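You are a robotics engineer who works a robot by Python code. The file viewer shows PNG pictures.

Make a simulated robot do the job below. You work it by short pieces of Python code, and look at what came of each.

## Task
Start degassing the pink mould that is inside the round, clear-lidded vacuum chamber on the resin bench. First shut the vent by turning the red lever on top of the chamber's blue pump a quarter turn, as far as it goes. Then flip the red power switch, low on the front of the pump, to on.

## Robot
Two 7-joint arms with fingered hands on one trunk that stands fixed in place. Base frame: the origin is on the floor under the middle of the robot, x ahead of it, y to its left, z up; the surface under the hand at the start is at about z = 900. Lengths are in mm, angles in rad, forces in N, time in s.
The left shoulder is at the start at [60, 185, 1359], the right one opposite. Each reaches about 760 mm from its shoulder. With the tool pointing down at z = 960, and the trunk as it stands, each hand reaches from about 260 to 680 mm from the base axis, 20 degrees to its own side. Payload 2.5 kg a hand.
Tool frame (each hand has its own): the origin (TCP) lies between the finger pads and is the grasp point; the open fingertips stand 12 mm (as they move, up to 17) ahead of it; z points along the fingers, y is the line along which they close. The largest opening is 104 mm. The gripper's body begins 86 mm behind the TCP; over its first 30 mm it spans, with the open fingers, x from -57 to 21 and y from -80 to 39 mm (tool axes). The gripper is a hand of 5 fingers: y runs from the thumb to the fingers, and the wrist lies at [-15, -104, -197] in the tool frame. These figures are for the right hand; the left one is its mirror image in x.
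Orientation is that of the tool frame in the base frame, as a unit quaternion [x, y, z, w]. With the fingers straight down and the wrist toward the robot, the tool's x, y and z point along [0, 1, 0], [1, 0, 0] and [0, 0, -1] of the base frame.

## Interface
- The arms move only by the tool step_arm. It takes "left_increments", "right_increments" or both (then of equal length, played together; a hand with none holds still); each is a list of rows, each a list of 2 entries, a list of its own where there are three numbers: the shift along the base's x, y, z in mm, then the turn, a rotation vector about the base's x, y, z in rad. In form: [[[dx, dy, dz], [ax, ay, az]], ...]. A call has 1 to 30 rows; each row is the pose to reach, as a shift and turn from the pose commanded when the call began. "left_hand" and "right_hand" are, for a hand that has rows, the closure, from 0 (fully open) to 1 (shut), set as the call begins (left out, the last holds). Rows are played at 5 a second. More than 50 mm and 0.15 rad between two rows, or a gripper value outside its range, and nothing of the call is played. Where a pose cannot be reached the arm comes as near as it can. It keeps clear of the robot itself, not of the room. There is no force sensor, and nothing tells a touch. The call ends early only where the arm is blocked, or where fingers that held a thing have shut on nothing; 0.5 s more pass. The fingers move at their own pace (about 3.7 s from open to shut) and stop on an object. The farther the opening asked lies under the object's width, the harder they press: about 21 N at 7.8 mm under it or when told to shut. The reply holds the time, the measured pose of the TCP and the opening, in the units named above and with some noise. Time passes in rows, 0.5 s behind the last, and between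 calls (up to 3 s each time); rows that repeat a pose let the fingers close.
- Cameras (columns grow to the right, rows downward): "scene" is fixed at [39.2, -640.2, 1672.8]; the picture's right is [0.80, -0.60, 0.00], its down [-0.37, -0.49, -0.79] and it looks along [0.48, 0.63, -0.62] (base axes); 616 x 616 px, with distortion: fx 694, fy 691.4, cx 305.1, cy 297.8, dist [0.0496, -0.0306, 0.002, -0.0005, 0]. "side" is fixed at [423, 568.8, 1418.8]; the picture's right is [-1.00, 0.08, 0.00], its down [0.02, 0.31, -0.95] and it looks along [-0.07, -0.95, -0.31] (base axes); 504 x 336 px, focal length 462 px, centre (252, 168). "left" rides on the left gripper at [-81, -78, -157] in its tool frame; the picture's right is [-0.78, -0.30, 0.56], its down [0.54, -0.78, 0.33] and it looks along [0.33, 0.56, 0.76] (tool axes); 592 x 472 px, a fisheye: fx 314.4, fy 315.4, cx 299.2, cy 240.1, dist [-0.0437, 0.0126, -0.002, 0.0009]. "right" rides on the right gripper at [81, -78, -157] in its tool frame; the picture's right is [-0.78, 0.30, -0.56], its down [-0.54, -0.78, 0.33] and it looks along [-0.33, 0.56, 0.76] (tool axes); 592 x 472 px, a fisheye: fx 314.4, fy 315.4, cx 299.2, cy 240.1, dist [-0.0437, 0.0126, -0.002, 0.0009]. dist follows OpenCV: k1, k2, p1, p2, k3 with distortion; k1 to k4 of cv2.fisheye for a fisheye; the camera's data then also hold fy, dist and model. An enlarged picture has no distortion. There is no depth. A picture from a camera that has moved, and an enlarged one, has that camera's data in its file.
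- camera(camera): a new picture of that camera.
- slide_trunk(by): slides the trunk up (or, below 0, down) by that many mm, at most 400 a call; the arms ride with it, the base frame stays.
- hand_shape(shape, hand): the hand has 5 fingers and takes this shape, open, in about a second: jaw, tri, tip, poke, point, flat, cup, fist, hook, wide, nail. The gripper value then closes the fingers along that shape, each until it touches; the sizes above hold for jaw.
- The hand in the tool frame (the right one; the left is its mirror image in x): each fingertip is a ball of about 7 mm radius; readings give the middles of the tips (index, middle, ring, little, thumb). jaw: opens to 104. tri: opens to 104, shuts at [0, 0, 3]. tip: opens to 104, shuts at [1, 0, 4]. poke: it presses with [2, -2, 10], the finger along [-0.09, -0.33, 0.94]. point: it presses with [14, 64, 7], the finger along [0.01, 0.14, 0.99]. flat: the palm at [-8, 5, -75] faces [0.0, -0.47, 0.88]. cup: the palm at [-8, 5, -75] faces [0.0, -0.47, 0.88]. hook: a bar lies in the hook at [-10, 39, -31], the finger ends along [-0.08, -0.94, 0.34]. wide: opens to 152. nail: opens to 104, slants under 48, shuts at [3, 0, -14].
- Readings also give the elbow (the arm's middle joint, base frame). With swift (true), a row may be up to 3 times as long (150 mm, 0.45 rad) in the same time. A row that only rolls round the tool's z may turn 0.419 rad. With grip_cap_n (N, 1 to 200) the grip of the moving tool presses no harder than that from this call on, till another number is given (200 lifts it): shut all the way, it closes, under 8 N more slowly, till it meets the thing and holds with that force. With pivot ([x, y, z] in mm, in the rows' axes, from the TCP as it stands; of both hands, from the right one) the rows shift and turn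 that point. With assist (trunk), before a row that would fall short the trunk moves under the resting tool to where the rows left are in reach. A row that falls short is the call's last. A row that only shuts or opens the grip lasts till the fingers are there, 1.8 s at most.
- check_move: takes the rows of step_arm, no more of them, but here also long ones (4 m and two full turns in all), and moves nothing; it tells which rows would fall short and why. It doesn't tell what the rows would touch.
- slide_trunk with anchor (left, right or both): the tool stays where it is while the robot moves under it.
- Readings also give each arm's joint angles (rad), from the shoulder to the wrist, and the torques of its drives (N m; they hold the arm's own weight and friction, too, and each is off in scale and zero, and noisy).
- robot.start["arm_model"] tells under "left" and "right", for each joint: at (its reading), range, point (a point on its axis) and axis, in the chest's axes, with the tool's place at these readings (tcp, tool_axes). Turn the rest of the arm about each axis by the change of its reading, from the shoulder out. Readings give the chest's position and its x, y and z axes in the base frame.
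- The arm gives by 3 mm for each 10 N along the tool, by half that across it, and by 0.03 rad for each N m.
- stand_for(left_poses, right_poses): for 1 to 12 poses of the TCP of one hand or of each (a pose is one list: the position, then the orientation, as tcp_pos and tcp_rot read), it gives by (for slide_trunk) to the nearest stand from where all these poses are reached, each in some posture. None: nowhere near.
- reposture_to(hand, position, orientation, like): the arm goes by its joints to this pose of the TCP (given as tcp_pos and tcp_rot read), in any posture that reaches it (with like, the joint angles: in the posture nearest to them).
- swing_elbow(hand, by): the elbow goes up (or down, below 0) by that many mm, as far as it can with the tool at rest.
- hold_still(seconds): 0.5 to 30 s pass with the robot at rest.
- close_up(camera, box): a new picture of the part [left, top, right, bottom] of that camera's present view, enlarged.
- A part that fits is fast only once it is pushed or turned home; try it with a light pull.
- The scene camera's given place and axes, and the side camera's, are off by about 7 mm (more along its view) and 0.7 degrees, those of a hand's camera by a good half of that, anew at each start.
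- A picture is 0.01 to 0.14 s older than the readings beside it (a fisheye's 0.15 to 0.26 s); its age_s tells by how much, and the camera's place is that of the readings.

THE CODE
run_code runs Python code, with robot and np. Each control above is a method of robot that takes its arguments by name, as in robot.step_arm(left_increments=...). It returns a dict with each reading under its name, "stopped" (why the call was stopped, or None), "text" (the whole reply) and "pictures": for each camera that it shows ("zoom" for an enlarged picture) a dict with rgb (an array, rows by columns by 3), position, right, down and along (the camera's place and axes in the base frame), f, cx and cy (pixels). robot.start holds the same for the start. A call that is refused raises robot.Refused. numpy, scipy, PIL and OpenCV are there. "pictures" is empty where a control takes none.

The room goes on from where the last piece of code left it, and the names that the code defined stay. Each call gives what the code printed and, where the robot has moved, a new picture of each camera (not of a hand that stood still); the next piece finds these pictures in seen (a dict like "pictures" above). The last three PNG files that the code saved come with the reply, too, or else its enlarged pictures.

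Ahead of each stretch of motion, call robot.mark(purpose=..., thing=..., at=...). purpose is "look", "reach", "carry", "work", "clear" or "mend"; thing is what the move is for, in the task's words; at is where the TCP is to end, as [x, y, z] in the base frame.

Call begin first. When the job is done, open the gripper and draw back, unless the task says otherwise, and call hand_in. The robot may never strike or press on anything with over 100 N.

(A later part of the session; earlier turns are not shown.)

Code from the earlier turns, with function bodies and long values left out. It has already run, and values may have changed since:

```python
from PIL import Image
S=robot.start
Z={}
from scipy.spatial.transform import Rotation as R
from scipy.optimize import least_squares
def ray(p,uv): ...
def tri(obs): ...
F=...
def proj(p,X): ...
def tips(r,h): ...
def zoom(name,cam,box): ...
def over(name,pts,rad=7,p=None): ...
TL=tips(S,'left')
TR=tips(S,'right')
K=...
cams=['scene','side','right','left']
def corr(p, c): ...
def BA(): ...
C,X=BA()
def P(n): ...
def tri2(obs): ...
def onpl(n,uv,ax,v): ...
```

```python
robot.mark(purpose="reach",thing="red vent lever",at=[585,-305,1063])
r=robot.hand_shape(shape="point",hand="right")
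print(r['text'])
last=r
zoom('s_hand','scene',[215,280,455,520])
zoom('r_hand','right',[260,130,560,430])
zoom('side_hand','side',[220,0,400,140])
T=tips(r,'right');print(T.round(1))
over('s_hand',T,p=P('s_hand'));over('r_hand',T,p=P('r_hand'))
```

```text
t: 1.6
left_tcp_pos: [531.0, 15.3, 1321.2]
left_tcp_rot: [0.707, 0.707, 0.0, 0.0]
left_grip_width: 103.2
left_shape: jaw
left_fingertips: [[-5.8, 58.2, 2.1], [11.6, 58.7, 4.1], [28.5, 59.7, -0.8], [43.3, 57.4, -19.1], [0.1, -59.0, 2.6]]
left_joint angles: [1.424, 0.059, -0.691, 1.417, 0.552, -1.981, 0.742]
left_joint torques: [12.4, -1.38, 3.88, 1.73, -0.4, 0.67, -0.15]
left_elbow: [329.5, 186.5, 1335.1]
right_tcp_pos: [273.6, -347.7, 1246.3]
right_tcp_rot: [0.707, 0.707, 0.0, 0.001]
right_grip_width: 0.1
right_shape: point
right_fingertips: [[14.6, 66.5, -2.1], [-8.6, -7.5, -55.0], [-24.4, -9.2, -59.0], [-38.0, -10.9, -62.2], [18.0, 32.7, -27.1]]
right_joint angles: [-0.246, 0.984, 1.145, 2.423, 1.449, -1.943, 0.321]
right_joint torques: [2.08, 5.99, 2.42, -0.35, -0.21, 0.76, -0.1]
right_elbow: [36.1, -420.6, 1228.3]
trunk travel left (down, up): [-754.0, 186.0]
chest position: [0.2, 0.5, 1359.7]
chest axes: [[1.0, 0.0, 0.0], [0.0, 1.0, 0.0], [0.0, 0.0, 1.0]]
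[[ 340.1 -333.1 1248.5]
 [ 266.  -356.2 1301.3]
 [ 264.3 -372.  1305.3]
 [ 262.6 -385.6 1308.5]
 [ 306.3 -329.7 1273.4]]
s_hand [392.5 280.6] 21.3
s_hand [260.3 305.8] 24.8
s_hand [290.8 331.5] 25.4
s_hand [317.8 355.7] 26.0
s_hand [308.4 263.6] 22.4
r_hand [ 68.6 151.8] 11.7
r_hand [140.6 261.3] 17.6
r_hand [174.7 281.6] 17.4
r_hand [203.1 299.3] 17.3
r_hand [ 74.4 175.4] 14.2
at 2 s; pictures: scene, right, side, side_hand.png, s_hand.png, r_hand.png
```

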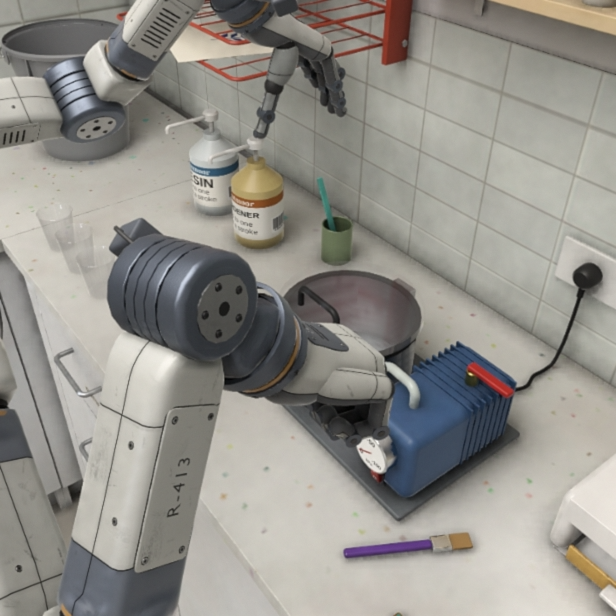

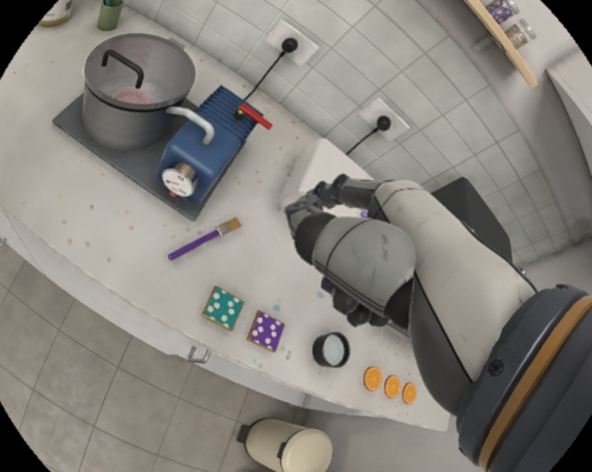

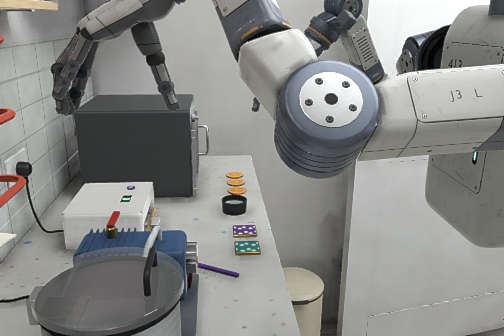

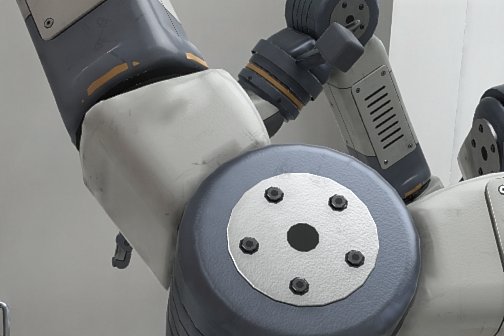

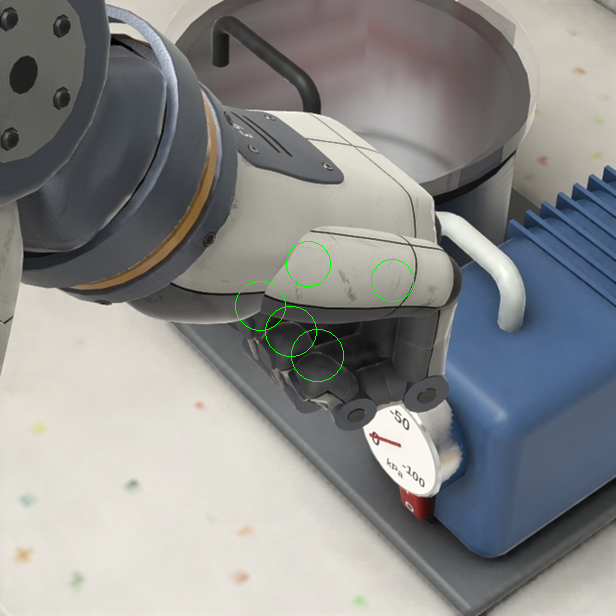

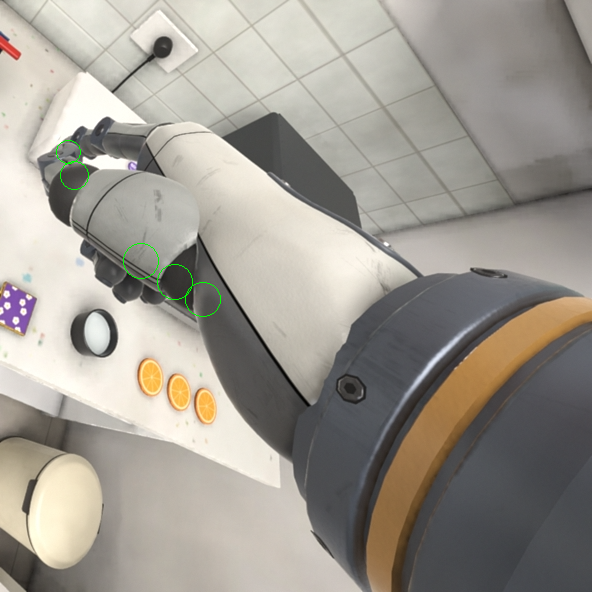

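```python
r=robot.close_up(camera='right',box=[275,155,395,275]);print(r['text'])
p=r['pictures']['zoom'];p['cam']='right';Z['r_hand2']=p
if 'right_tcp_pos' in r: T=tips(r,'right')
over('r_hand2',T,p=P('r_hand2'))
zoom('side_hand','side',[235,0,345,125]);over('side_hand',T,p=P('side_hand'))
zoom('l_box','left',[490,40,592,200])
zoom('s_box','scene',[516,430,616,616])
zoom('r_box','right',[250,100,400,250])
Image.fromarray(np.hstack([Z['l_box']['rgb'],Z['s_box']['rgb'][:592],Z['r_box']['rgb']])).save('box.png')
import os
for n in('l_box','s_box','r_box'): os.remove(n+'.png')
print('edge',onpl('r_tab',(0,410),2,898),onpl('r_tab',(360,578),2,898))
print('wall',onpl('r_lever',(245,0),2,898),onpl('r_lever',(592,298),2,898))
```

```text
4.65 times; it has an f, cx and cy of its own
r_hand2 [173.7 246.2] 46.3
r_hand2 [457.6 678.3] 69.3
r_hand2 [592.2 758.1] 68.7
r_hand2 [704.1 828.1] 68.2
r_hand2 [196.7 339.3] 56.2
side_hand [160.3 288.6] 9.5
side_hand [256.9 212.1] 9.4
side_hand [256. 204.] 9.2
side_hand [255.5 197.6] 9.1
side_hand [207.  255.4] 9.6
edge [ 280.3 -282.2  898. ] [ 279.6 -459.   898. ]
wall [ 898.8 -171.   898. ] [ 898.6 -329.2  898. ]
at 2 s; pictures: r_hand2.png, side_hand.png, box.png
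```

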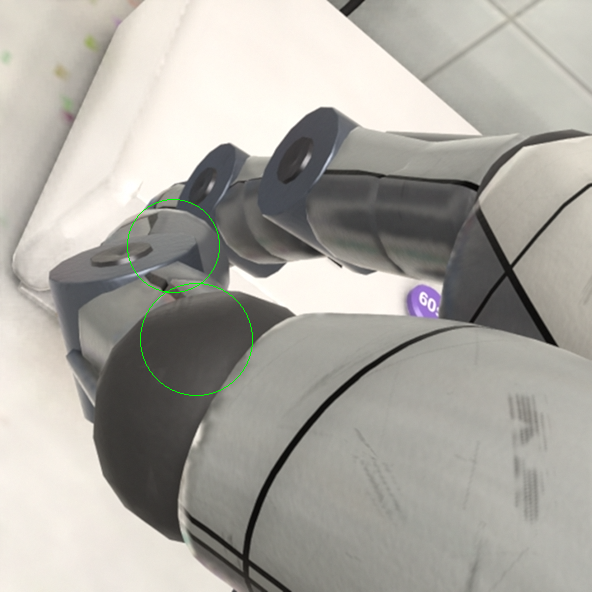

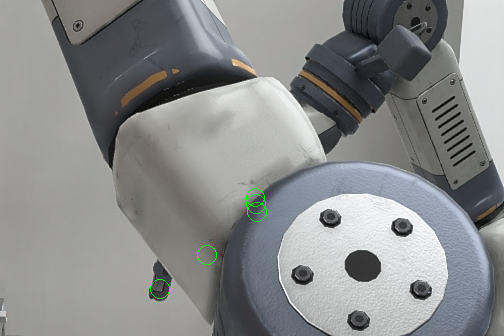

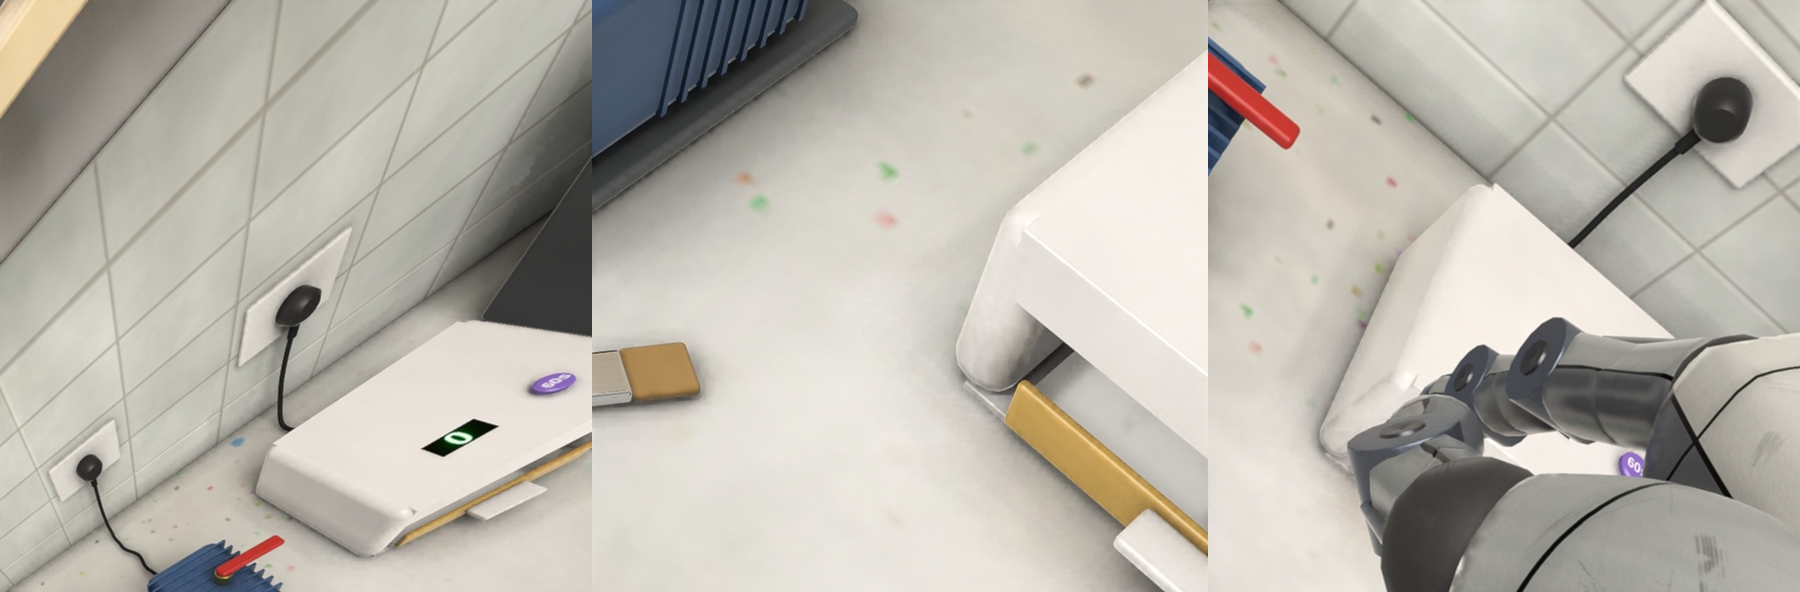

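```python
R0=R.from_quat(last['right_tcp_rot']);p0=np.array(last['right_tcp_pos'])
def totool(X): return R0.inv().apply(X-p0).round(1)
for nm,uv,xt in [('dip',(203,183),22),('pip',(295,157),23),('thIP',(120,255),27),('thMCP',(222,415),15),('mcp',(545,245),13)]:
    print(nm,totool(onpl('r_hand2',uv,1,p0[1]+xt)))
for nm,uv,xt in [('lpip',(426,395),-50),('ldip',(355,413),-48),('lmcp',(425,275),-45)]:
    print(nm,totool(onpl('s_hand',uv,1,p0[1]+xt)))
print('box',tri2({'s_box':(432,230),'l_box':(414,511),'r_box':(209,388)}))
print('handle',tri2({'s_hand':(225,25),'side_pump':(273,255)}))
AM=S['arm_model']['right']
def fk(q,chest=np.array([0.2,0.5,1359.7])):
    Rm=np.eye(3);t=np.zeros(3);pts=[]
    for i in range(7):
        a=np.array(AM['axis'][i]);p=np.array(AM['point'][i])
        pts.append(Rm@p+t+chest)
        Ri=R.from_rotvec(a/np.linalg.norm(a)*(q[i]-AM['at'][i])).as_matrix()
        t=Rm@(p-Ri@p)+t;Rm=Rm@Ri
    return Rm@np.array(AM['tcp'])+t+chest,R.from_matrix(Rm@np.array(AM['tool_axes']).T),np.array(pts)
lo,hi=np.array(AM['range']).T
def ik(p,Rr,q0,chest=np.array([0.2,0.5,1359.7])):
    def f(q):
        a,b,_=fk(q,chest);return np.r_[a-p,(b*Rr.inv()).as_rotvec()*200,(q-q0)*2]
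    r=least_squares(f,np.clip(q0,lo+.021,hi-.021),bounds=(lo+.02,hi-.02))
    return r.x,np.linalg.norm(r.fun[:6])
print(fk(last['right_joint angles'])[0],[totool(x) for x in fk(last['right_joint angles'])[2][5:]])
```

```text
dip [ 22.   61.6 -20.9]
pip [ 22.9  48.7 -46.1]
thIP [ 27.   47.4 -14.8]
thMCP [ 15.   19.7 -33.9]
mcp [ 12.9  21.6 -80.3]
lpip [-50.1  19.7 -36.7]
ldip [-48.1  -5.3 -44.5]
lmcp [-45.1  19.7 -79.9]
box (array([ 593.4, -422.6,  989.9]), [1.2, 1.4, 2.4])
handle (array([ 519.6,   -4.9, 1077.1]), [0.8, 0.8])
[ 273.63418746 -346.50714633 1246.463344  ] [array([ -13.9, -104.2, -197.5]), array([ -13.9,  -71.2, -153.5])]
at 2 s; pictures: none, as the robot has not moved
```

```python
r=robot.camera(camera='right');print(r['text'],r.keys())
r=robot.check_move(right_increments=[[[300,40,-150],[0,-0.3,0]]]);print(r['text'],r.keys())
zoom('r_hand3','right',[280,175,350,245]);over('r_hand3',T[[0,4]],p=P('r_hand3'));print(Z['r_hand3']['f'],Z['r_th']['f'])
zoom('side_hand','side',[240,80,285,120]);over('side_hand',T[[0,4]],p=P('side_hand'))
r=robot.camera(camera='left');Image.fromarray(r['pictures']['left']['rgb']).save('l.png')
```

```text
taken dict_keys(['stopped', 'text', 'taken', 'pictures'])
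every row is in reach
right fingertips at the last pose, as now bent (base frame): [[636.0, -293.0, 1116.0], [551.0, -316.0, 1146.0], [546.0, -332.0, 1150.0], [545.0, -344.0, 1152.0], [597.0, -289.0, 1131.0]] dict_keys(['stopped', 'text', 'every row is in reach', 'right fingertips at the last pose, as now bent (base frame)', 'pictures'])
r_hand3 [268.3 246.7] 69.9
r_hand3 [303.1 387.2] 84.8
2208.4 1977.7
side_hand [196.2 229.7] 29.6
side_hand [342.4 126.1] 29.9
at 2 s; pictures: scene, side, r_hand3.png, side_hand.png, l.png
```

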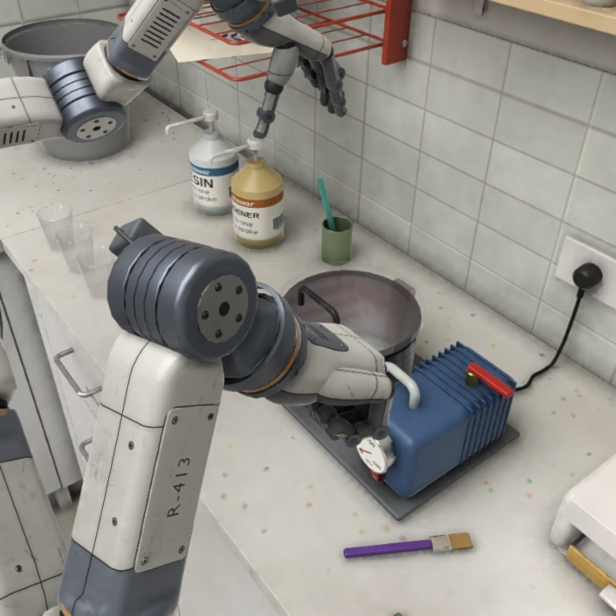

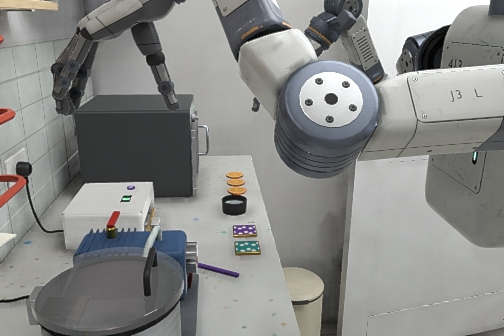

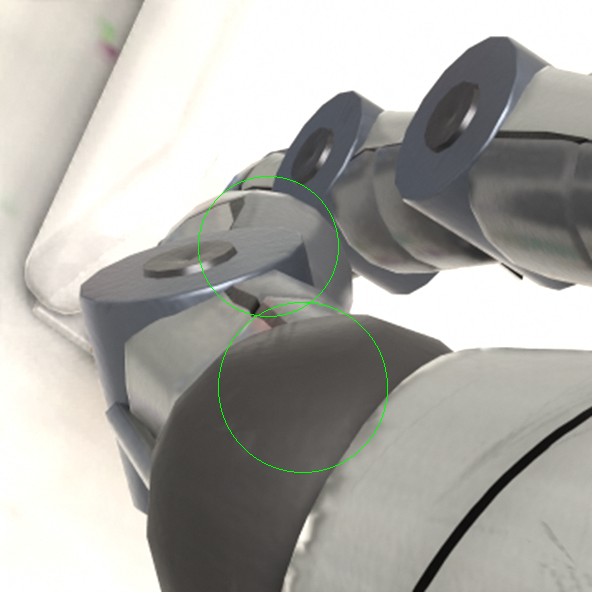

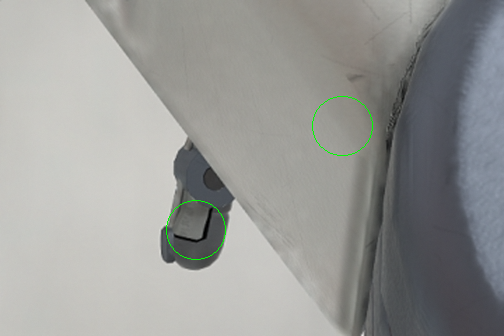

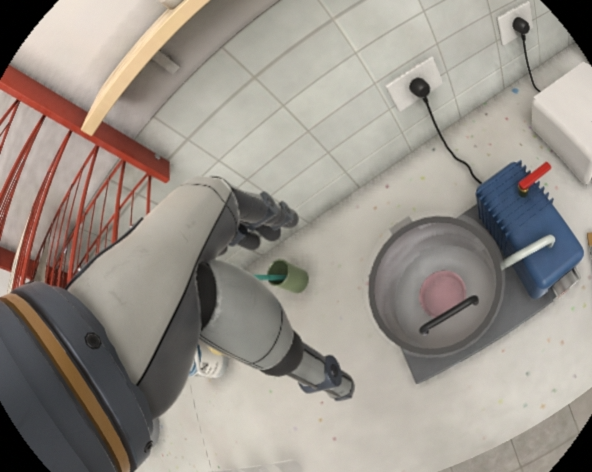

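```python
TIP=np.array([14.6,65.4,-0.5])
def seg(a,b,ra,rb,n=4): return [(np.array(a)*(1-t)+np.array(b)*t,ra*(1-t)+rb*t) for t in np.linspace(0,1,n)]
IDX=seg(TIP,(14,61.6,-21),7,9.5,5)+seg((14,61.6,-21),(14,48.7,-46),9.5,11)
REST=seg((14,48.7,-46),(13,22,-80),11,13)+seg((18.5,32.6,-26.5),(20,15,-38),9,12)+seg((20,15,-38),(18,-15,-55),12,13)+seg((18,-15,-55),(10,-38,-95),14,18)
for x,y,z in[(-10,28,-24),(-27,25,-28),(-43,20,-36)]:
    REST+=seg((x,y,z),(x,y,-77),11,13)+seg((x,y,z),(x,-4,z-9),11,9)
REST+=seg((-15,-10,-100),(-14,-50,-130),35,40)+[(np.array((-14,-71,-153)),48),(np.array((-14,-104,-197)),60),(np.array((87,-88,-171)),32)]
def sph(L): return np.array([a for a,b in L],float),np.array([b for a,b in L])
IC,IR=sph(IDX);RC,RR=sph(REST)
def dbox(Q,a,b):
    d=np.maximum(np.array(a)-Q,Q-np.array(b));return np.linalg.norm(np.maximum(d,0),axis=1)+np.minimum(d.max(1),0)
def dcyl(Q,ax,c,r,a,b):
    o=[i for i in range(3) if i!=ax];d=np.c_[np.linalg.norm(Q[:,o]-c,axis=1)-r,np.maximum(a-Q[:,ax],Q[:,ax]-b)]
    return np.linalg.norm(np.maximum(d,0),axis=1)+np.minimum(d.max(1),0)
OBS=dict(bench=lambda Q:dbox(Q,(280,-2000,0),(900,2000,899)),brush=lambda Q:dbox(Q,(385,-390,890),(535,-260,911)),
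plate=lambda Q:dbox(Q,(462,-285,890),(710,80,905)),pump=lambda Q:dbox(Q,(480,-277,900),(682,-173,1020)),
gauge=lambda Q:dcyl(Q,0,(-225.5,980),31,459,481),chamber=lambda Q:dcyl(Q,2,(585,-45),120,900,1055),
handle=lambda Q:dbox(Q,(510,-95,1040),(530,5,1085)),hose=lambda Q:dbox(Q,(522,-232,1010),(550,-140,1050)),box=lambda Q:dbox(Q,(565,-640,890),(790,-410,995)))
def clear(tip,Rr,Cc,Rd):
    Q=tip+Rr.apply(Cc-TIP);return {k:round(float((f(Q)-Rd).min()),1) for k,f in OBS.items()}
Rd0=R.from_matrix(np.array([[0,1,0],[1,0,0],[0,0,-1]]).T)
def ori(yaw,slope,roll):
    # tool z: heading yaw, sloping down by slope; roll about tool z
    return R.from_euler('z',yaw,degrees=True)*R.from_euler('y',-(90-slope),degrees=True)*Rd0*R.from_euler('z',roll,degrees=True)
q0=np.array(last['right_joint angles'])
SW=np.array([468,-225,935.5])
for yaw in(-30,-15,0,15):
  for slope in(15,22,30,37):
    for roll in(0,-30,-45,-60,-75,-90,60,90,120):
        Rr=ori(yaw,slope,roll);a=clear(SW,Rr,IC[1:],IR[1:]);b=clear(SW,Rr,RC,RR)
        if a['gauge']>2 and min(b.values())>10:
            q,e=ik(SW-Rr.apply(TIP),Rr,q0)
            print(yaw,slope,roll,'idx',a['gauge'],'rest',min(b,key=b.get),min(b.values()),'ang',round(np.degrees((Rr*Rd0.inv()).magnitude())),'ik',round(e,1),q.round(2),fk(q)[2][3].round())
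```

```text
at 2 s; pictures: none, as the robot has not moved
```

```python
for yaw in(-30,-15,0,15):
  for slope in(10,15,22,30):
    for roll in(-30,-45,-60,-75,-90,-110,90,120):
        Rr=ori(yaw,slope,roll);a=clear(SW,Rr,IC[1:],IR[1:]);b=clear(SW,Rr,RC,RR)
        if a['gauge']>-2 and min(b.values())>-8:
            q,e=ik(SW-Rr.apply(TIP),Rr,q0)
            print(yaw,slope,roll,'idx',a['gauge'],'g',b['gauge'],'bench',b['bench'],'brush',b['brush'],'ang',round(np.degrees((Rr*Rd0.inv()).magnitude())),'ik',round(e,1),q.round(2),fk(q)[2][3].round())
print(ori(0,0,90).as_matrix().round(2))
```

```text
-30 10 -75 idx 3.9 g 19.8 bench 6.6 brush -2.4 ang 90 ik 0.2 [-0.31  0.31 -0.06  1.33  0.11  0.58 -1.08] [ 1.000e+00 -2.650e+02  1.108e+03]
-30 10 -90 idx 3.2 g 15.0 bench 13.0 brush 15.3 ang 97 ik 0.1 [-0.37  0.37 -0.05  1.56  0.05  0.27 -1.19] [ -12. -282. 1118.]
-30 10 -110 idx 2.3 g 7.4 bench 35.3 brush 31.8 ang 108 ik 0.1 [-0.37  0.49 -0.12  1.79 -0.17 -0.15 -1.13] [  -7. -310. 1129.]
-30 10 120 idx 2.5 g 0.1 bench 4.9 brush 69.3 ang 157 ik 75.3 [ 0.12 -0.38 -0.04  1.44 -1.2  -1.2   2.98] [ 111.  -83. 1114.]
-30 15 -75 idx 2.6 g 18.3 bench 11.9 brush 2.6 ang 86 ik 0.1 [-0.34  0.34 -0.06  1.42  0.13  0.45 -1.03] [  -6. -272. 1112.]
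-30 15 -90 idx 1.9 g 12.8 bench 16.7 brush 18.7 ang 93 ik 0.1 [-0.38  0.43 -0.07  1.62  0.07  0.15 -1.11] [ -12. -295. 1123.]
-30 15 -110 idx 0.9 g 3.0 bench 41.5 brush 33.8 ang 105 ik 0.1 [-0.33  0.6  -0.18  1.82 -0.09 -0.25 -1.05] [   6. -335. 1141.]
-30 15 120 idx 1.2 g -1.7 bench 8.4 brush 70.5 ang 156 ik 63.8 [ 0.17 -0.38 -0.03  1.4  -1.19 -1.26  2.98] [ 121.  -83. 1116.]
-30 22 -60 idx 1.5 g 22.7 bench 2.9 brush -0.2 ang 74 ik 0.1 [-0.32  0.27 -0.05  1.35  0.2   0.53 -0.87] [  -2. -255. 1106.]
-30 22 -75 idx 0.8 g 16.0 bench 17.2 brush 9.6 ang 80 ik 0.1 [-0.36  0.39 -0.07  1.54  0.18  0.27 -0.96] [ -11. -285. 1118.]
-30 22 -90 idx 0.1 g 8.8 bench 27.3 brush 22.9 ang 88 ik 0.1 [-0.37  0.52 -0.1   1.69  0.13  0.   -1.  ] [  -6. -316. 1132.]
-30 22 -110 idx -0.9 g -3.2 bench 44.2 brush 35.9 ang 101 ik 0.1 [-0.27  0.73 -0.25  1.85  0.12 -0.36 -1.05] [  25. -360. 1157.]
-30 30 -45 idx -0.0 g 25.3 bench -1.6 brush 4.3 ang 62 ik 0.1 [-0.32  0.16 -0.01  1.34  0.28  0.52 -0.75] [  -5. -227. 1100.]
-30 30 -60 idx -0.6 g 20.8 bench 12.4 brush 6.7 ang 66 ik 0.1 [-0.36  0.3  -0.04  1.5   0.26  0.3  -0.83] [ -13. -264. 1111.]
-30 30 -75 idx -1.3 g 13.3 bench 26.6 brush 17.3 ang 74 ik 0.1 [-0.37  0.46 -0.08  1.64  0.24  0.08 -0.88] [ -10. -302. 1126.]
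-30 30 90 idx -1.8 g 8.2 bench -6.6 brush 72.6 ang 129 ik 25.0 [ 0.3  -0.38 -0.09  0.91 -1.47 -1.39  2.98] [ 154.  -82. 1127.]
-15 10 -75 idx 3.8 g 14.6 bench -5.9 brush -3.8 ang 97 ik 0.2 [-0.17  0.55 -0.24  1.15  0.03  0.77 -0.8 ] [  39. -321. 1127.]
-15 10 -90 idx 3.3 g 8.3 bench -6.0 brush 13.7 ang 105 ik 0.2 [-0.24  0.68 -0.26  1.39  0.02  0.49 -0.92] [  28. -350. 1148.]
-15 10 -110 idx 2.4 g 3.2 bench 22.8 brush 28.9 ang 118 ik 0.1 [-0.25  0.84 -0.34  1.65  0.01  0.1  -1.06] [  33. -381. 1176.]
-15 10 120 idx 2.6 g -0.2 bench 4.9 brush 61.6 ang 146 ik 46.1 [-0.04 -0.38 -0.05  1.53 -1.24 -0.95  2.98] [  71.  -83. 1109.]
-15 15 -75 idx 2.7 g 12.9 bench -0.0 brush 1.3 ang 93 ik 0.2 [-0.21  0.6  -0.26  1.25  0.06  0.64 -0.74] [  33. -334. 1135.]
-15 15 -90 idx 2.0 g 5.9 bench -1.2 brush 17.0 ang 102 ik 0.1 [-0.24  0.75 -0.3   1.45  0.05  0.39 -0.84] [  31. -364. 1159.]
-15 15 -110 idx 1.1 g -1.4 bench 36.2 brush 30.8 ang 115 ik 0.1 [-0.17  0.94 -0.44  1.68  0.09  0.03 -0.99] [  49. -398. 1193.]
-15 15 120 idx 1.2 g -2.6 bench 8.4 brush 63.4 ang 145 ik 34.0 [ 0.   -0.38 -0.06  1.49 -1.23 -1.03  2.98] [  81.  -83. 1110.]
-15 22 -75 idx 0.9 g 10.5 bench 5.9 brush 8.6 ang 88 ik 0.2 [-0.22  0.69 -0.3   1.36  0.1   0.48 -0.65] [  32. -352. 1149.]
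-15 22 -90 idx 0.2 g 1.2 bench 13.2 brush 21.5 ang 98 ik 0.1 [-0.2   0.86 -0.39  1.52  0.1   0.27 -0.72] [  43. -384. 1177.]
-15 22 120 idx -0.6 g -5.5 bench 13.6 brush 65.9 ang 143 ik 17.7 [ 0.07 -0.38 -0.08  1.42 -1.22 -1.14  2.98] [  97.  -83. 1112.]
-15 30 -60 idx -0.4 g 16.3 bench 12.4 brush 0.4 ang 74 ik 0.2 [-0.25  0.63 -0.27  1.35  0.19  0.48 -0.5 ] [  25. -338. 1140.]
-15 30 -75 idx -1.1 g 7.7 bench 17.0 brush 15.4 ang 83 ik 0.1 [-0.21  0.81 -0.37  1.46  0.17  0.32 -0.54] [  38. -375. 1168.]
-15 30 -90 idx -1.9 g -2.7 bench 33.9 brush 25.9 ang 93 ik 0.1 [-0.09  1.   -0.55  1.57  0.17  0.16 -0.57] [  64. -406. 1203.]
-15 30 90 idx -1.3 g 7.1 bench -6.6 brush 66.2 ang 116 ik 2.8 [ 0.1  -0.3  -0.21  1.09 -1.51 -1.22  2.98] [ 106. -100. 1106.]
0 10 -110 idx 2.3 g -3.1 bench 18.8 brush 27.6 ang 128 ik 0.2 [-0.01  0.98 -0.56  1.43 -0.23  0.44 -0.75] [  75. -403. 1201.]
0 10 120 idx 2.7 g 4.5 bench 4.9 brush 52.9 ang 135 ik 18.7 [-0.19 -0.38 -0.    1.6  -1.28 -0.64  2.98] [  32.  -84. 1110.]
0 15 -110 idx 1.0 g -7.1 bench 33.6 brush 29.6 ang 126 ik 0.1 [ 0.08  1.05 -0.67  1.46 -0.29  0.39 -0.57] [  87. -412. 1215.]
0 15 120 idx 1.4 g 2.1 bench 8.4 brush 55.3 ang 133 ik 6.5 [-0.16 -0.38 -0.03  1.56 -1.3  -0.73  2.98] [  40.  -83. 1109.]
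0 22 -90 idx 0.1 g -2.2 bench 1.2 brush 21.5 ang 108 ik 0.2 [ 0.06  0.94 -0.6   1.26 -0.21  0.61 -0.38] [  87. -395. 1192.]
0 22 120 idx -0.4 g -1.3 bench 13.6 brush 58.7 ang 131 ik 0.3 [-0.07 -0.14 -0.3   1.57 -1.03 -1.08  2.98] [  61. -141. 1092.]
0 30 -60 idx -0.6 g 13.8 bench -2.6 brush 0.4 ang 83 ik 0.2 [ 0.11  0.07  0.82  1.08  1.47 -1.33 -2.77] [ 105. -217. 1095.]
0 30 -75 idx -1.3 g 5.3 bench -1.5 brush 15.4 ang 93 ik 0.1 [ 0.08  0.15  0.65  1.19  1.43 -1.28 -2.78] [  97. -238. 1097.]
0 30 90 idx -1.1 g 8.1 bench -6.6 brush 58.7 ang 104 ik 0.2 [ 0.04  0.13 -0.7   1.37 -1.08 -1.3   2.96] [  87. -206. 1091.]
15 10 120 idx 2.7 g 10.3 bench 4.9 brush 44.3 ang 124 ik 0.8 [-0.3  -0.38  0.12  1.66 -1.08 -0.27  2.71] [   4.  -86. 1114.]
15 15 120 idx 1.4 g 8.2 bench 8.4 brush 47.3 ang 122 ik 0.5 [-0.29 -0.38  0.09  1.71 -0.91 -0.4   2.49] [   8.  -86. 1113.]
15 22 -90 idx -0.2 g -1.0 bench 1.2 brush 21.5 ang 119 ik 17.6 [ 0.19  0.42  0.33  1.05  1.57 -1.35 -2.98] [ 125. -299. 1123.]
15 22 120 idx -0.4 g 5.0 bench 13.6 brush 51.5 ang 119 ik 0.3 [-0.25 -0.38  0.06  1.75 -0.82 -0.58  2.33] [  16.  -85. 1112.]
15 30 -75 idx -1.6 g 6.6 bench -5.2 brush 15.4 ang 104 ik 0.3 [ 0.34  0.33  0.6   0.76  1.38 -1.51 -2.96] [ 159. -283. 1127.]
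15 30 90 idx -1.0 g 11.9 bench -6.6 brush 45.9 ang 93 ik 0.2 [-0.16  0.23 -0.55  1.56 -1.13 -0.96  2.84] [  35. -236. 1095.]
[[ 0.  0.  1.]
 [ 0. -1. -0.]
 [ 1.  0. -0.]]
at 2 s; pictures: none, as the robot has not moved
```

```python
for uv in[(250,141),(228,262),(250,110)]: print('rocker',onpl('side_sw2',uv,1,-217))
cmd={'p':p0.copy(),'R':Rd0}
def rows(path):
    return [[list(map(float,t-Rr.apply(TIP)-cmd['p'])),list(map(float,(Rr*cmd['R'].inv()).as_rotvec()))] for t,Rr in path]
def go(path,**k):
    global last
    rw=rows(path);r=robot.step_arm(right_increments=rw,**k);last=r
    t,Rr=path[-1];cmd['p']=t-Rr.apply(TIP);cmd['R']=Rr
    print('stopped',r['stopped'],'t',r['t'],'tip',tips(r,'right')[0].round(1),'aim',np.round(t,1),'ft',r['right_fingertips'][0],'\nq',r['right_joint angles'],'tau',r['right_joint torques'],'elbow',r['right_elbow'],'chest',r['chest position'])
    return r
def ctip(): return cmd['p']+cmd['R'].apply(TIP)
def bez(Ps,t):
    Ps=[np.array(p,float) for p in Ps]
    while len(Ps)>1: Ps=[a*(1-t)+b*t for a,b in zip(Ps,Ps[1:])]
    return Ps[0]
def ss(t): t=np.clip(t,0,1);return t*t*(3-2*t)
def slerp(A,B,t): return R.from_rotvec((B*A.inv()).as_rotvec()*t)*A
def steps(path):
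    rw=[[[0,0,0],[0,0,0]]]+rows(path)
    return max(np.linalg.norm(np.subtract(a[0],b[0])) for a,b in zip(rw,rw[1:])),max((R.from_rotvec(a[1])*R.from_rotvec(b[1]).inv()).magnitude() for a,b in zip(rw,rw[1:]))
RL=ori(12,76,0)
PV=np.array([621.0,-239.3])
goal=np.array([644,-289,1040.])
n=17
path=[(bez([ctip(),(480,-315,1200),(644,-289,1140),goal],ss(i/n)),slerp(Rd0,RL,ss(i/n/0.75))) for i in range(1,n+1)]
print(steps(path))
print([min(clear(t,Rr,RC,RR).values()) for t,Rr in path]);print([t.round() for t,_ in path[-7:]])
ck=robot.check_move(right_increments=rows(path));print(ck['text'])
if 'every row is in reach' in ck['text']:
    robot.mark(purpose="reach",thing="red vent lever",at=list(map(float,goal-RL.apply(TIP))))
    r=go(path);T=tips(r,'right')
    zoom('l_a','left',[495,140,575,220]);over('l_a',T[:1],p=P('l_a'))
    zoom('side_a','side',[80,185,155,250]);over('side_a',T[:1],p=P('side_a'))
    zoom('r_a','right',[190,130,350,290]);over('r_a',T[:1],p=P('r_a'))
```

```text
rocker [ 469.5 -217.   941.3]
rocker [ 474.7 -217.   914.2]
rocker [ 469.3 -217.   948.2]
(np.float64(38.83168941345735), 0.03772943189595762)
[298.6, 288.4, 272.7, 252.7, 230.1, 206.7, 180.3, 155.1, 134.2, 115.9, 100.1, 87.5, 70.0, 54.4, 42.2, 34.4, 31.6]
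[array([ 608., -295., 1117.]), array([ 624., -292., 1098.]), array([ 635., -290., 1080.]), array([ 641., -290., 1064.]), array([ 643., -289., 1051.]), array([ 644., -289., 1043.]), array([ 644., -289., 1040.])]
every row is in reach
right fingertips at the last pose, as now bent (base frame): [[645.0, -289.0, 1040.0], [567.0, -329.0, 1075.0], [567.0, -345.0, 1079.0], [568.0, -357.0, 1081.0], [606.0, -293.0, 1057.0]]
stopped None t 5.4 tip [ 642.2 -289.3 1037.9] aim [ 644. -289. 1040.] ft [14.0, 62.9, 0.4] 
q [0.55, 0.747, -0.415, 1.241, 1.018, -0.724, -0.232] tau [8.42, 4.16, 3.74, 3.19, 0.1, 1.02, 0.03] elbow [180.7, -364.5, 1197.3] chest [0.3, 0.5, 1359.2]
l_a [260.  243.7] 18.5
side_a [189.6 167.2] 18.2
r_a [434.7 311.9] 33.6
at 5 s; pictures: scene, right, side, l_a.png, side_a.png, r_a.png
```

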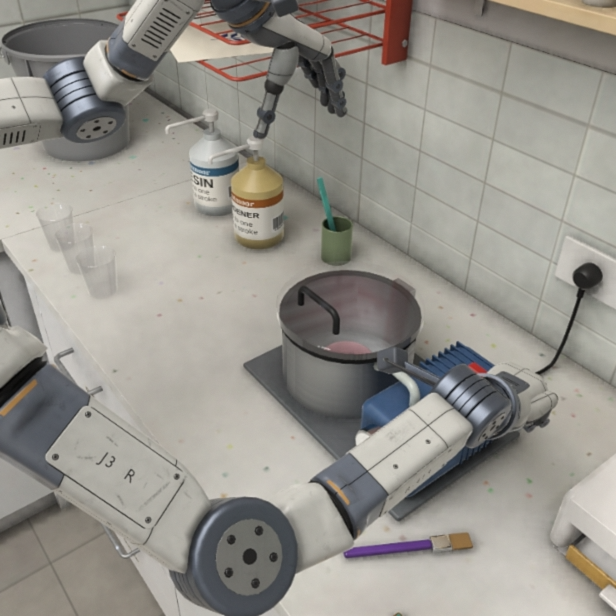

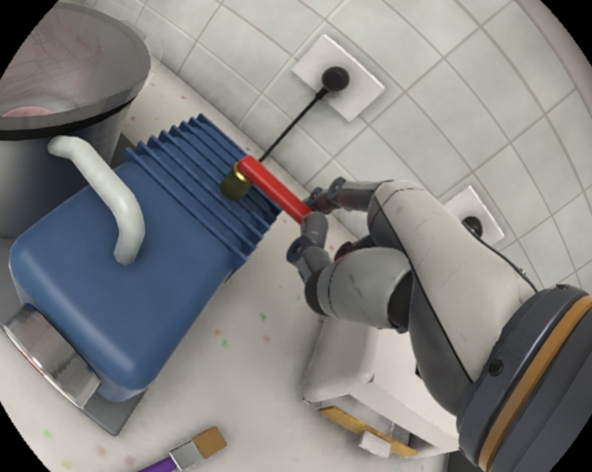

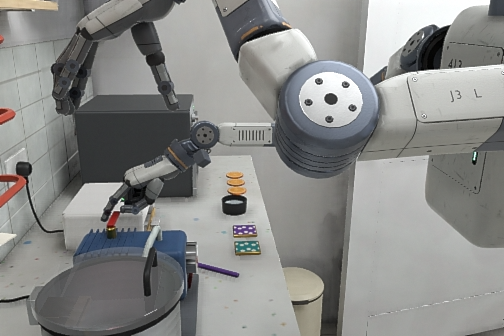

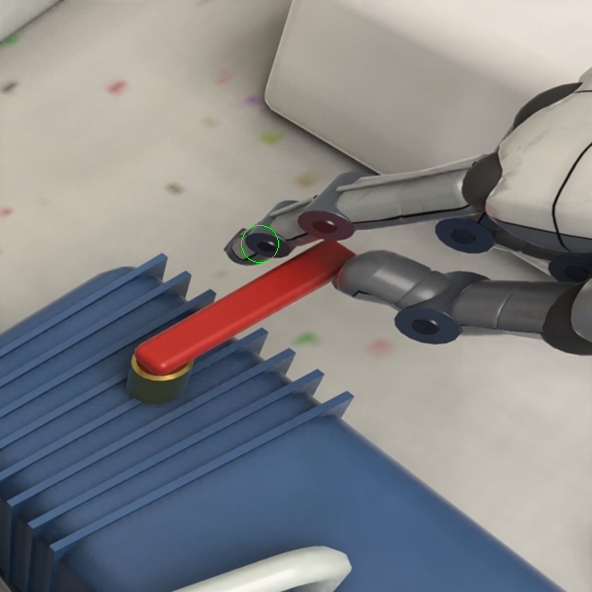

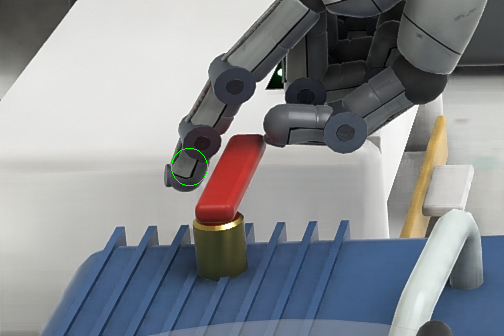

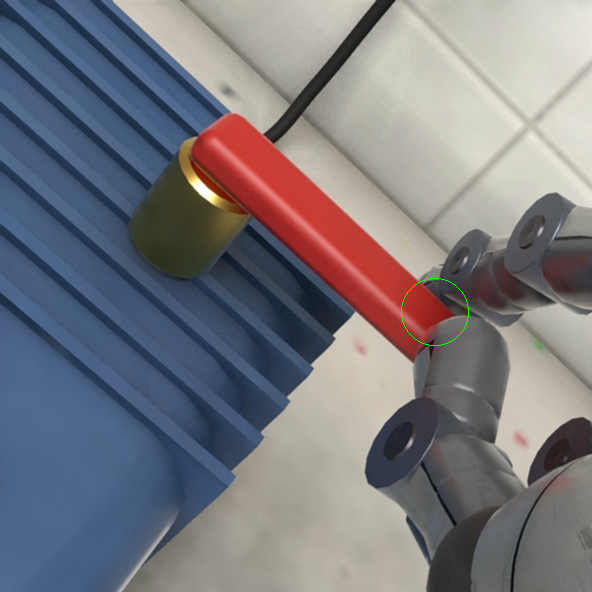

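```python
print(last['text'])
print(T.round(1))
print('idx',tri2({'l_a':(248,247),'side_a':(186,174)}))
print('dip',tri2({'l_a':(264,246),'side_a':(202,141),'r_a':(459,259)}))
print('thumb',tri2({'l_a':(358,272),'side_a':(284,126),'r_a':(458,358)}))
print('thumb IP',tri2({'l_a':(426,326),'side_a':(345,133),'r_a':(399,441)}))
for n,uv in dict(finFR=(232,477),root=(217,131)).items(): print(n,proj(P('r_a'),X[n]).round(1),uv)
print(robot.check_move(right_increments=[[[0,0,0],[0,0,0]]])['text'])
```

```text
t: 5.4
left_tcp_pos: [531.1, 15.0, 1321.1]
left_tcp_rot: [0.707, 0.707, 0.0, 0.0]
left_grip_width: 103.2
left_shape: jaw
left_fingertips: [[-5.8, 58.2, 2.1], [11.6, 58.7, 4.1], [28.5, 59.7, -0.8], [43.3, 57.4, -19.1], [0.1, -59.0, 2.6]]
left_joint angles: [1.426, 0.058, -0.691, 1.415, 0.552, -1.981, 0.742]
left_joint torques: [12.4, -1.23, 3.85, 1.72, -0.4, 0.69, -0.15]
left_elbow: [329.5, 186.5, 1335.1]
right_tcp_pos: [585.4, -315.8, 1023.0]
right_tcp_rot: [0.624, 0.772, 0.096, 0.076]
right_grip_width: 0.1
right_shape: point
right_fingertips: [[14.0, 62.9, 0.4], [-8.8, -7.6, -57.0], [-24.6, -8.7, -61.8], [-37.1, -10.5, -67.4], [18.6, 30.6, -27.0]]
right_joint angles: [0.55, 0.747, -0.415, 1.241, 1.018, -0.724, -0.232]
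right_joint torques: [8.42, 4.16, 3.74, 3.19, 0.1, 1.02, 0.03]
right_elbow: [180.7, -364.5, 1197.3]
right joints allow a turn about the tool's z of: [2.269, -0.873]
trunk travel left (down, up): [-754.0, 186.0]
chest position: [0.3, 0.5, 1359.2]
chest axes: [[1.0, 0.0, -0.0001], [0.0, 1.0, 0.0], [0.0001, 0.0, 1.0]]
[[ 642.2 -289.3 1037.9]
 [ 566.5 -329.  1076.4]
 [ 567.7 -344.9 1080.8]
 [ 567.3 -357.8 1085.7]
 [ 604.1 -292.8 1056.7]]
idx (array([ 643.6, -286.9, 1036.4]), [0.5, 0.5])
dip (array([ 635.1, -282.7, 1052.9]), [1.2, 1.2, 2.3])
thumb (array([ 607.3, -291.5, 1054.8]), [1.4, 2.2, 2.3])
thumb IP (array([ 582.9, -290.8, 1051.6]), [1.2, 1.4, 2.4])
finFR [215.8 486.3] (232, 477)
root [209.8 133.4] (217, 131)
every row is in reach
right fingertips at the last pose, as now bent (base frame): [[642.0, -289.0, 1039.0], [567.0, -329.0, 1077.0], [567.0, -344.0, 1081.0], [567.0, -357.0, 1086.0], [604.0, -293.0, 1057.0]]
at 5 s; pictures: scene, side
```

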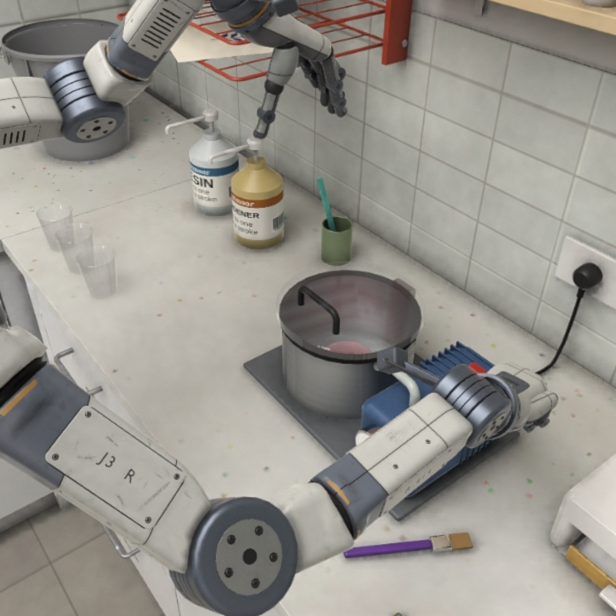

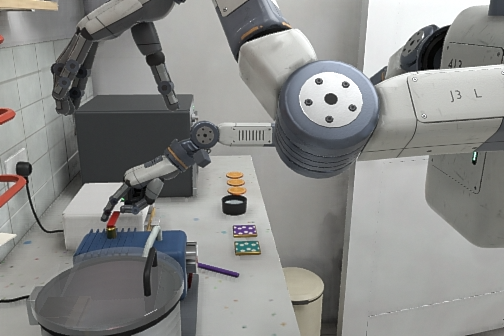

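```python
OFF=np.array([-0.4,2.0,-3.5])   # seen tip minus commanded tip
def arc(th,rad=48,off=15.3,z=1041.5):
    a=np.radians(th);u=np.array([-np.sin(a),-np.cos(a)]);t=np.array([-np.cos(a),np.sin(a)])
    return np.r_[PV+rad*u-off*t,z]-OFF
g=arc(4);print(g)
a0=ctip()
robot.mark(purpose="work",thing="red vent lever",at=list(map(float,arc(90)-RL.apply(TIP))))
r=go([(bez([a0,(641,-289,g[2]),g],t),RL) for t in(0.45,0.8,1)]);T=tips(r,'right')
zoom('l_b','left',[495,140,575,220]);zoom('side_b','side',[80,185,155,250]);zoom('r_b','right',[190,130,350,290])
import cv2
def lever_ang(n):
    im=Z[n]['rgb'].astype(int);m=((im[...,0]>130)&(im[...,0]-im[...,1]>80)).astype(np.uint8)
    k,l,st,_=cv2.connectedComponentsWithStats(m);m=l==1+np.argmax(st[1:,4])
    v,u=np.nonzero(m);p=P(n)
    d=p['along']+np.outer((u-p['cx'])/p['f'],p['right'])+np.outer((v-p['cy'])/p['f'],p['down'])
    Q=p['position']+d*((1044-p['position'][2])/d[:,2])[:,None];Q=Q[:,:2]
    rr=np.linalg.norm(Q-PV,axis=1);c0=Q[rr<12].mean(0);c=Q[(rr>25)&(rr<38)].mean(0)-PV
    return round(float(np.degrees(np.arctan2(-c[0],-c[1]))),1),c0.round(1)
print([lever_ang(n) for n in('l_lever','l_a','l_b')])
```

```text
[ 633.31441923 -290.25034846 1045.        ]
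stopped None t 6.4 tip [ 634.2 -288.5 1045.5] aim [ 633.3 -290.3 1045. ] ft [15.0, 65.6, -1.2] 
q [0.506, 0.784, -0.398, 1.316, 1.005, -0.735, -0.183] tau [8.17, 4.98, 3.5, 2.95, 0.21, 0.47, -0.08] elbow [169.8, -369.5, 1196.9] chest [0.5, 0.6, 1359.2]
[(-0.2, array([ 620.9, -242.1])), (-0.4, array([ 621., -242.])), (1.7, array([ 620.8, -242.1]))]
at 6 s; pictures: scene, right, side, l_b.png, side_b.png, r_b.png
```

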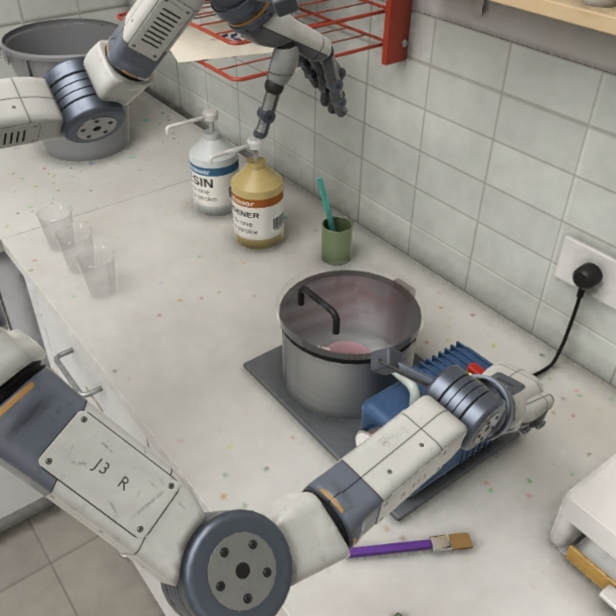

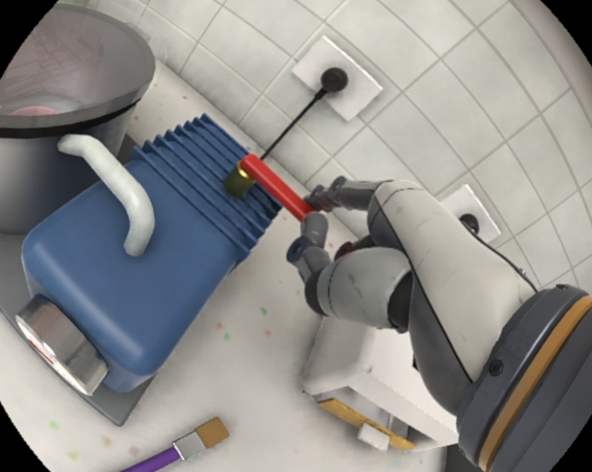

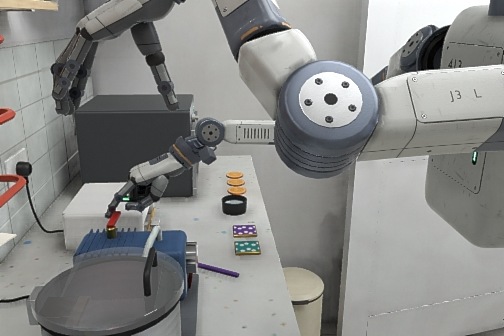

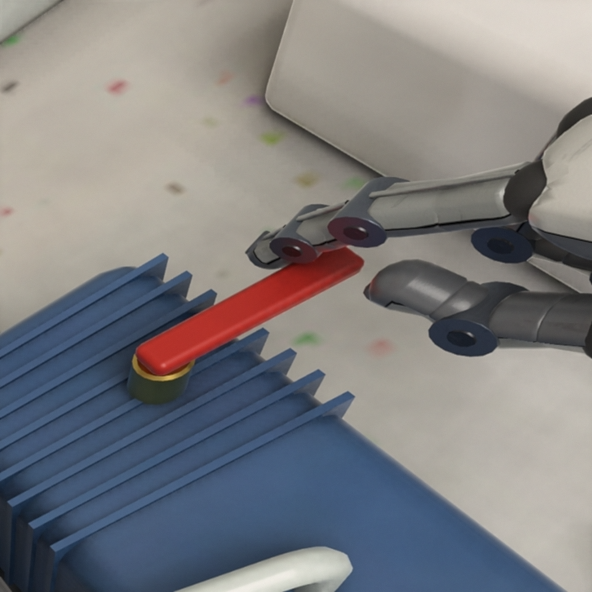

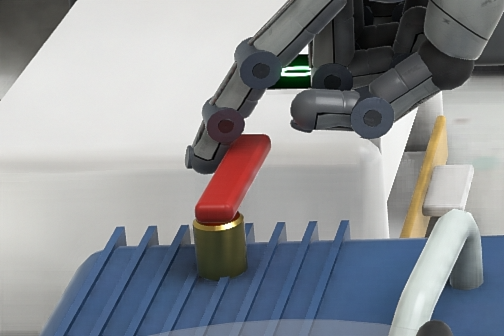

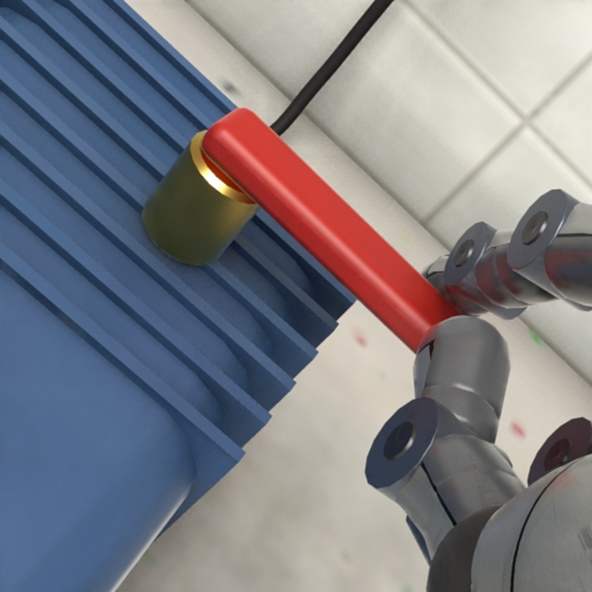

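```python
r=go([(arc(th,z=1040),RL) for th in(8,13)])
zoom('l_c','left',[495,140,575,220]);a=lever_ang('l_c');print(a)
if a[0]>7.5:
    r=go([(arc(th,z=1040+1.5*(th-13)/70),RL) for th in(19,27,35,43,51,59,67,74,80,84)])
    zoom('l_c','left',[485,150,565,230]);print(lever_ang('l_c'))
zoom('side_c','side',[90,190,165,255]);zoom('r_c','right',[220,120,380,280])
```

```text
stopped None t 7.3 tip [ 624.1 -291.4 1041.2] aim [ 625.5 -291.5 1043.5] ft [13.9, 62.9, -0.6] 
q [0.471, 0.805, -0.386, 1.349, 1.011, -0.728, -0.175] tau [6.72, 5.54, 3.15, 2.05, 0.11, 0.28, -0.14] elbow [164.1, -375.2, 1198.0] chest [0.4, 0.6, 1359.2]
(12.2, array([ 620.4, -242.1]))
stopped None t 9.8 tip [ 572.8 -263.  1041.7] aim [ 575.3 -261.5 1045. ] ft [12.9, 61.6, 0.2] 
q [0.232, 0.878, -0.304, 1.676, 0.829, -0.745, 0.099] tau [6.4, 4.44, 3.71, 3.79, 0.44, 1.02, -0.13] elbow [119.7, -387.0, 1191.8] chest [0.4, 0.2, 1359.2]
(77.2, array([ 618.8, -240.7]))
at 10 s; pictures: scene, right, side, l_c.png, side_c.png, r_c.png
```

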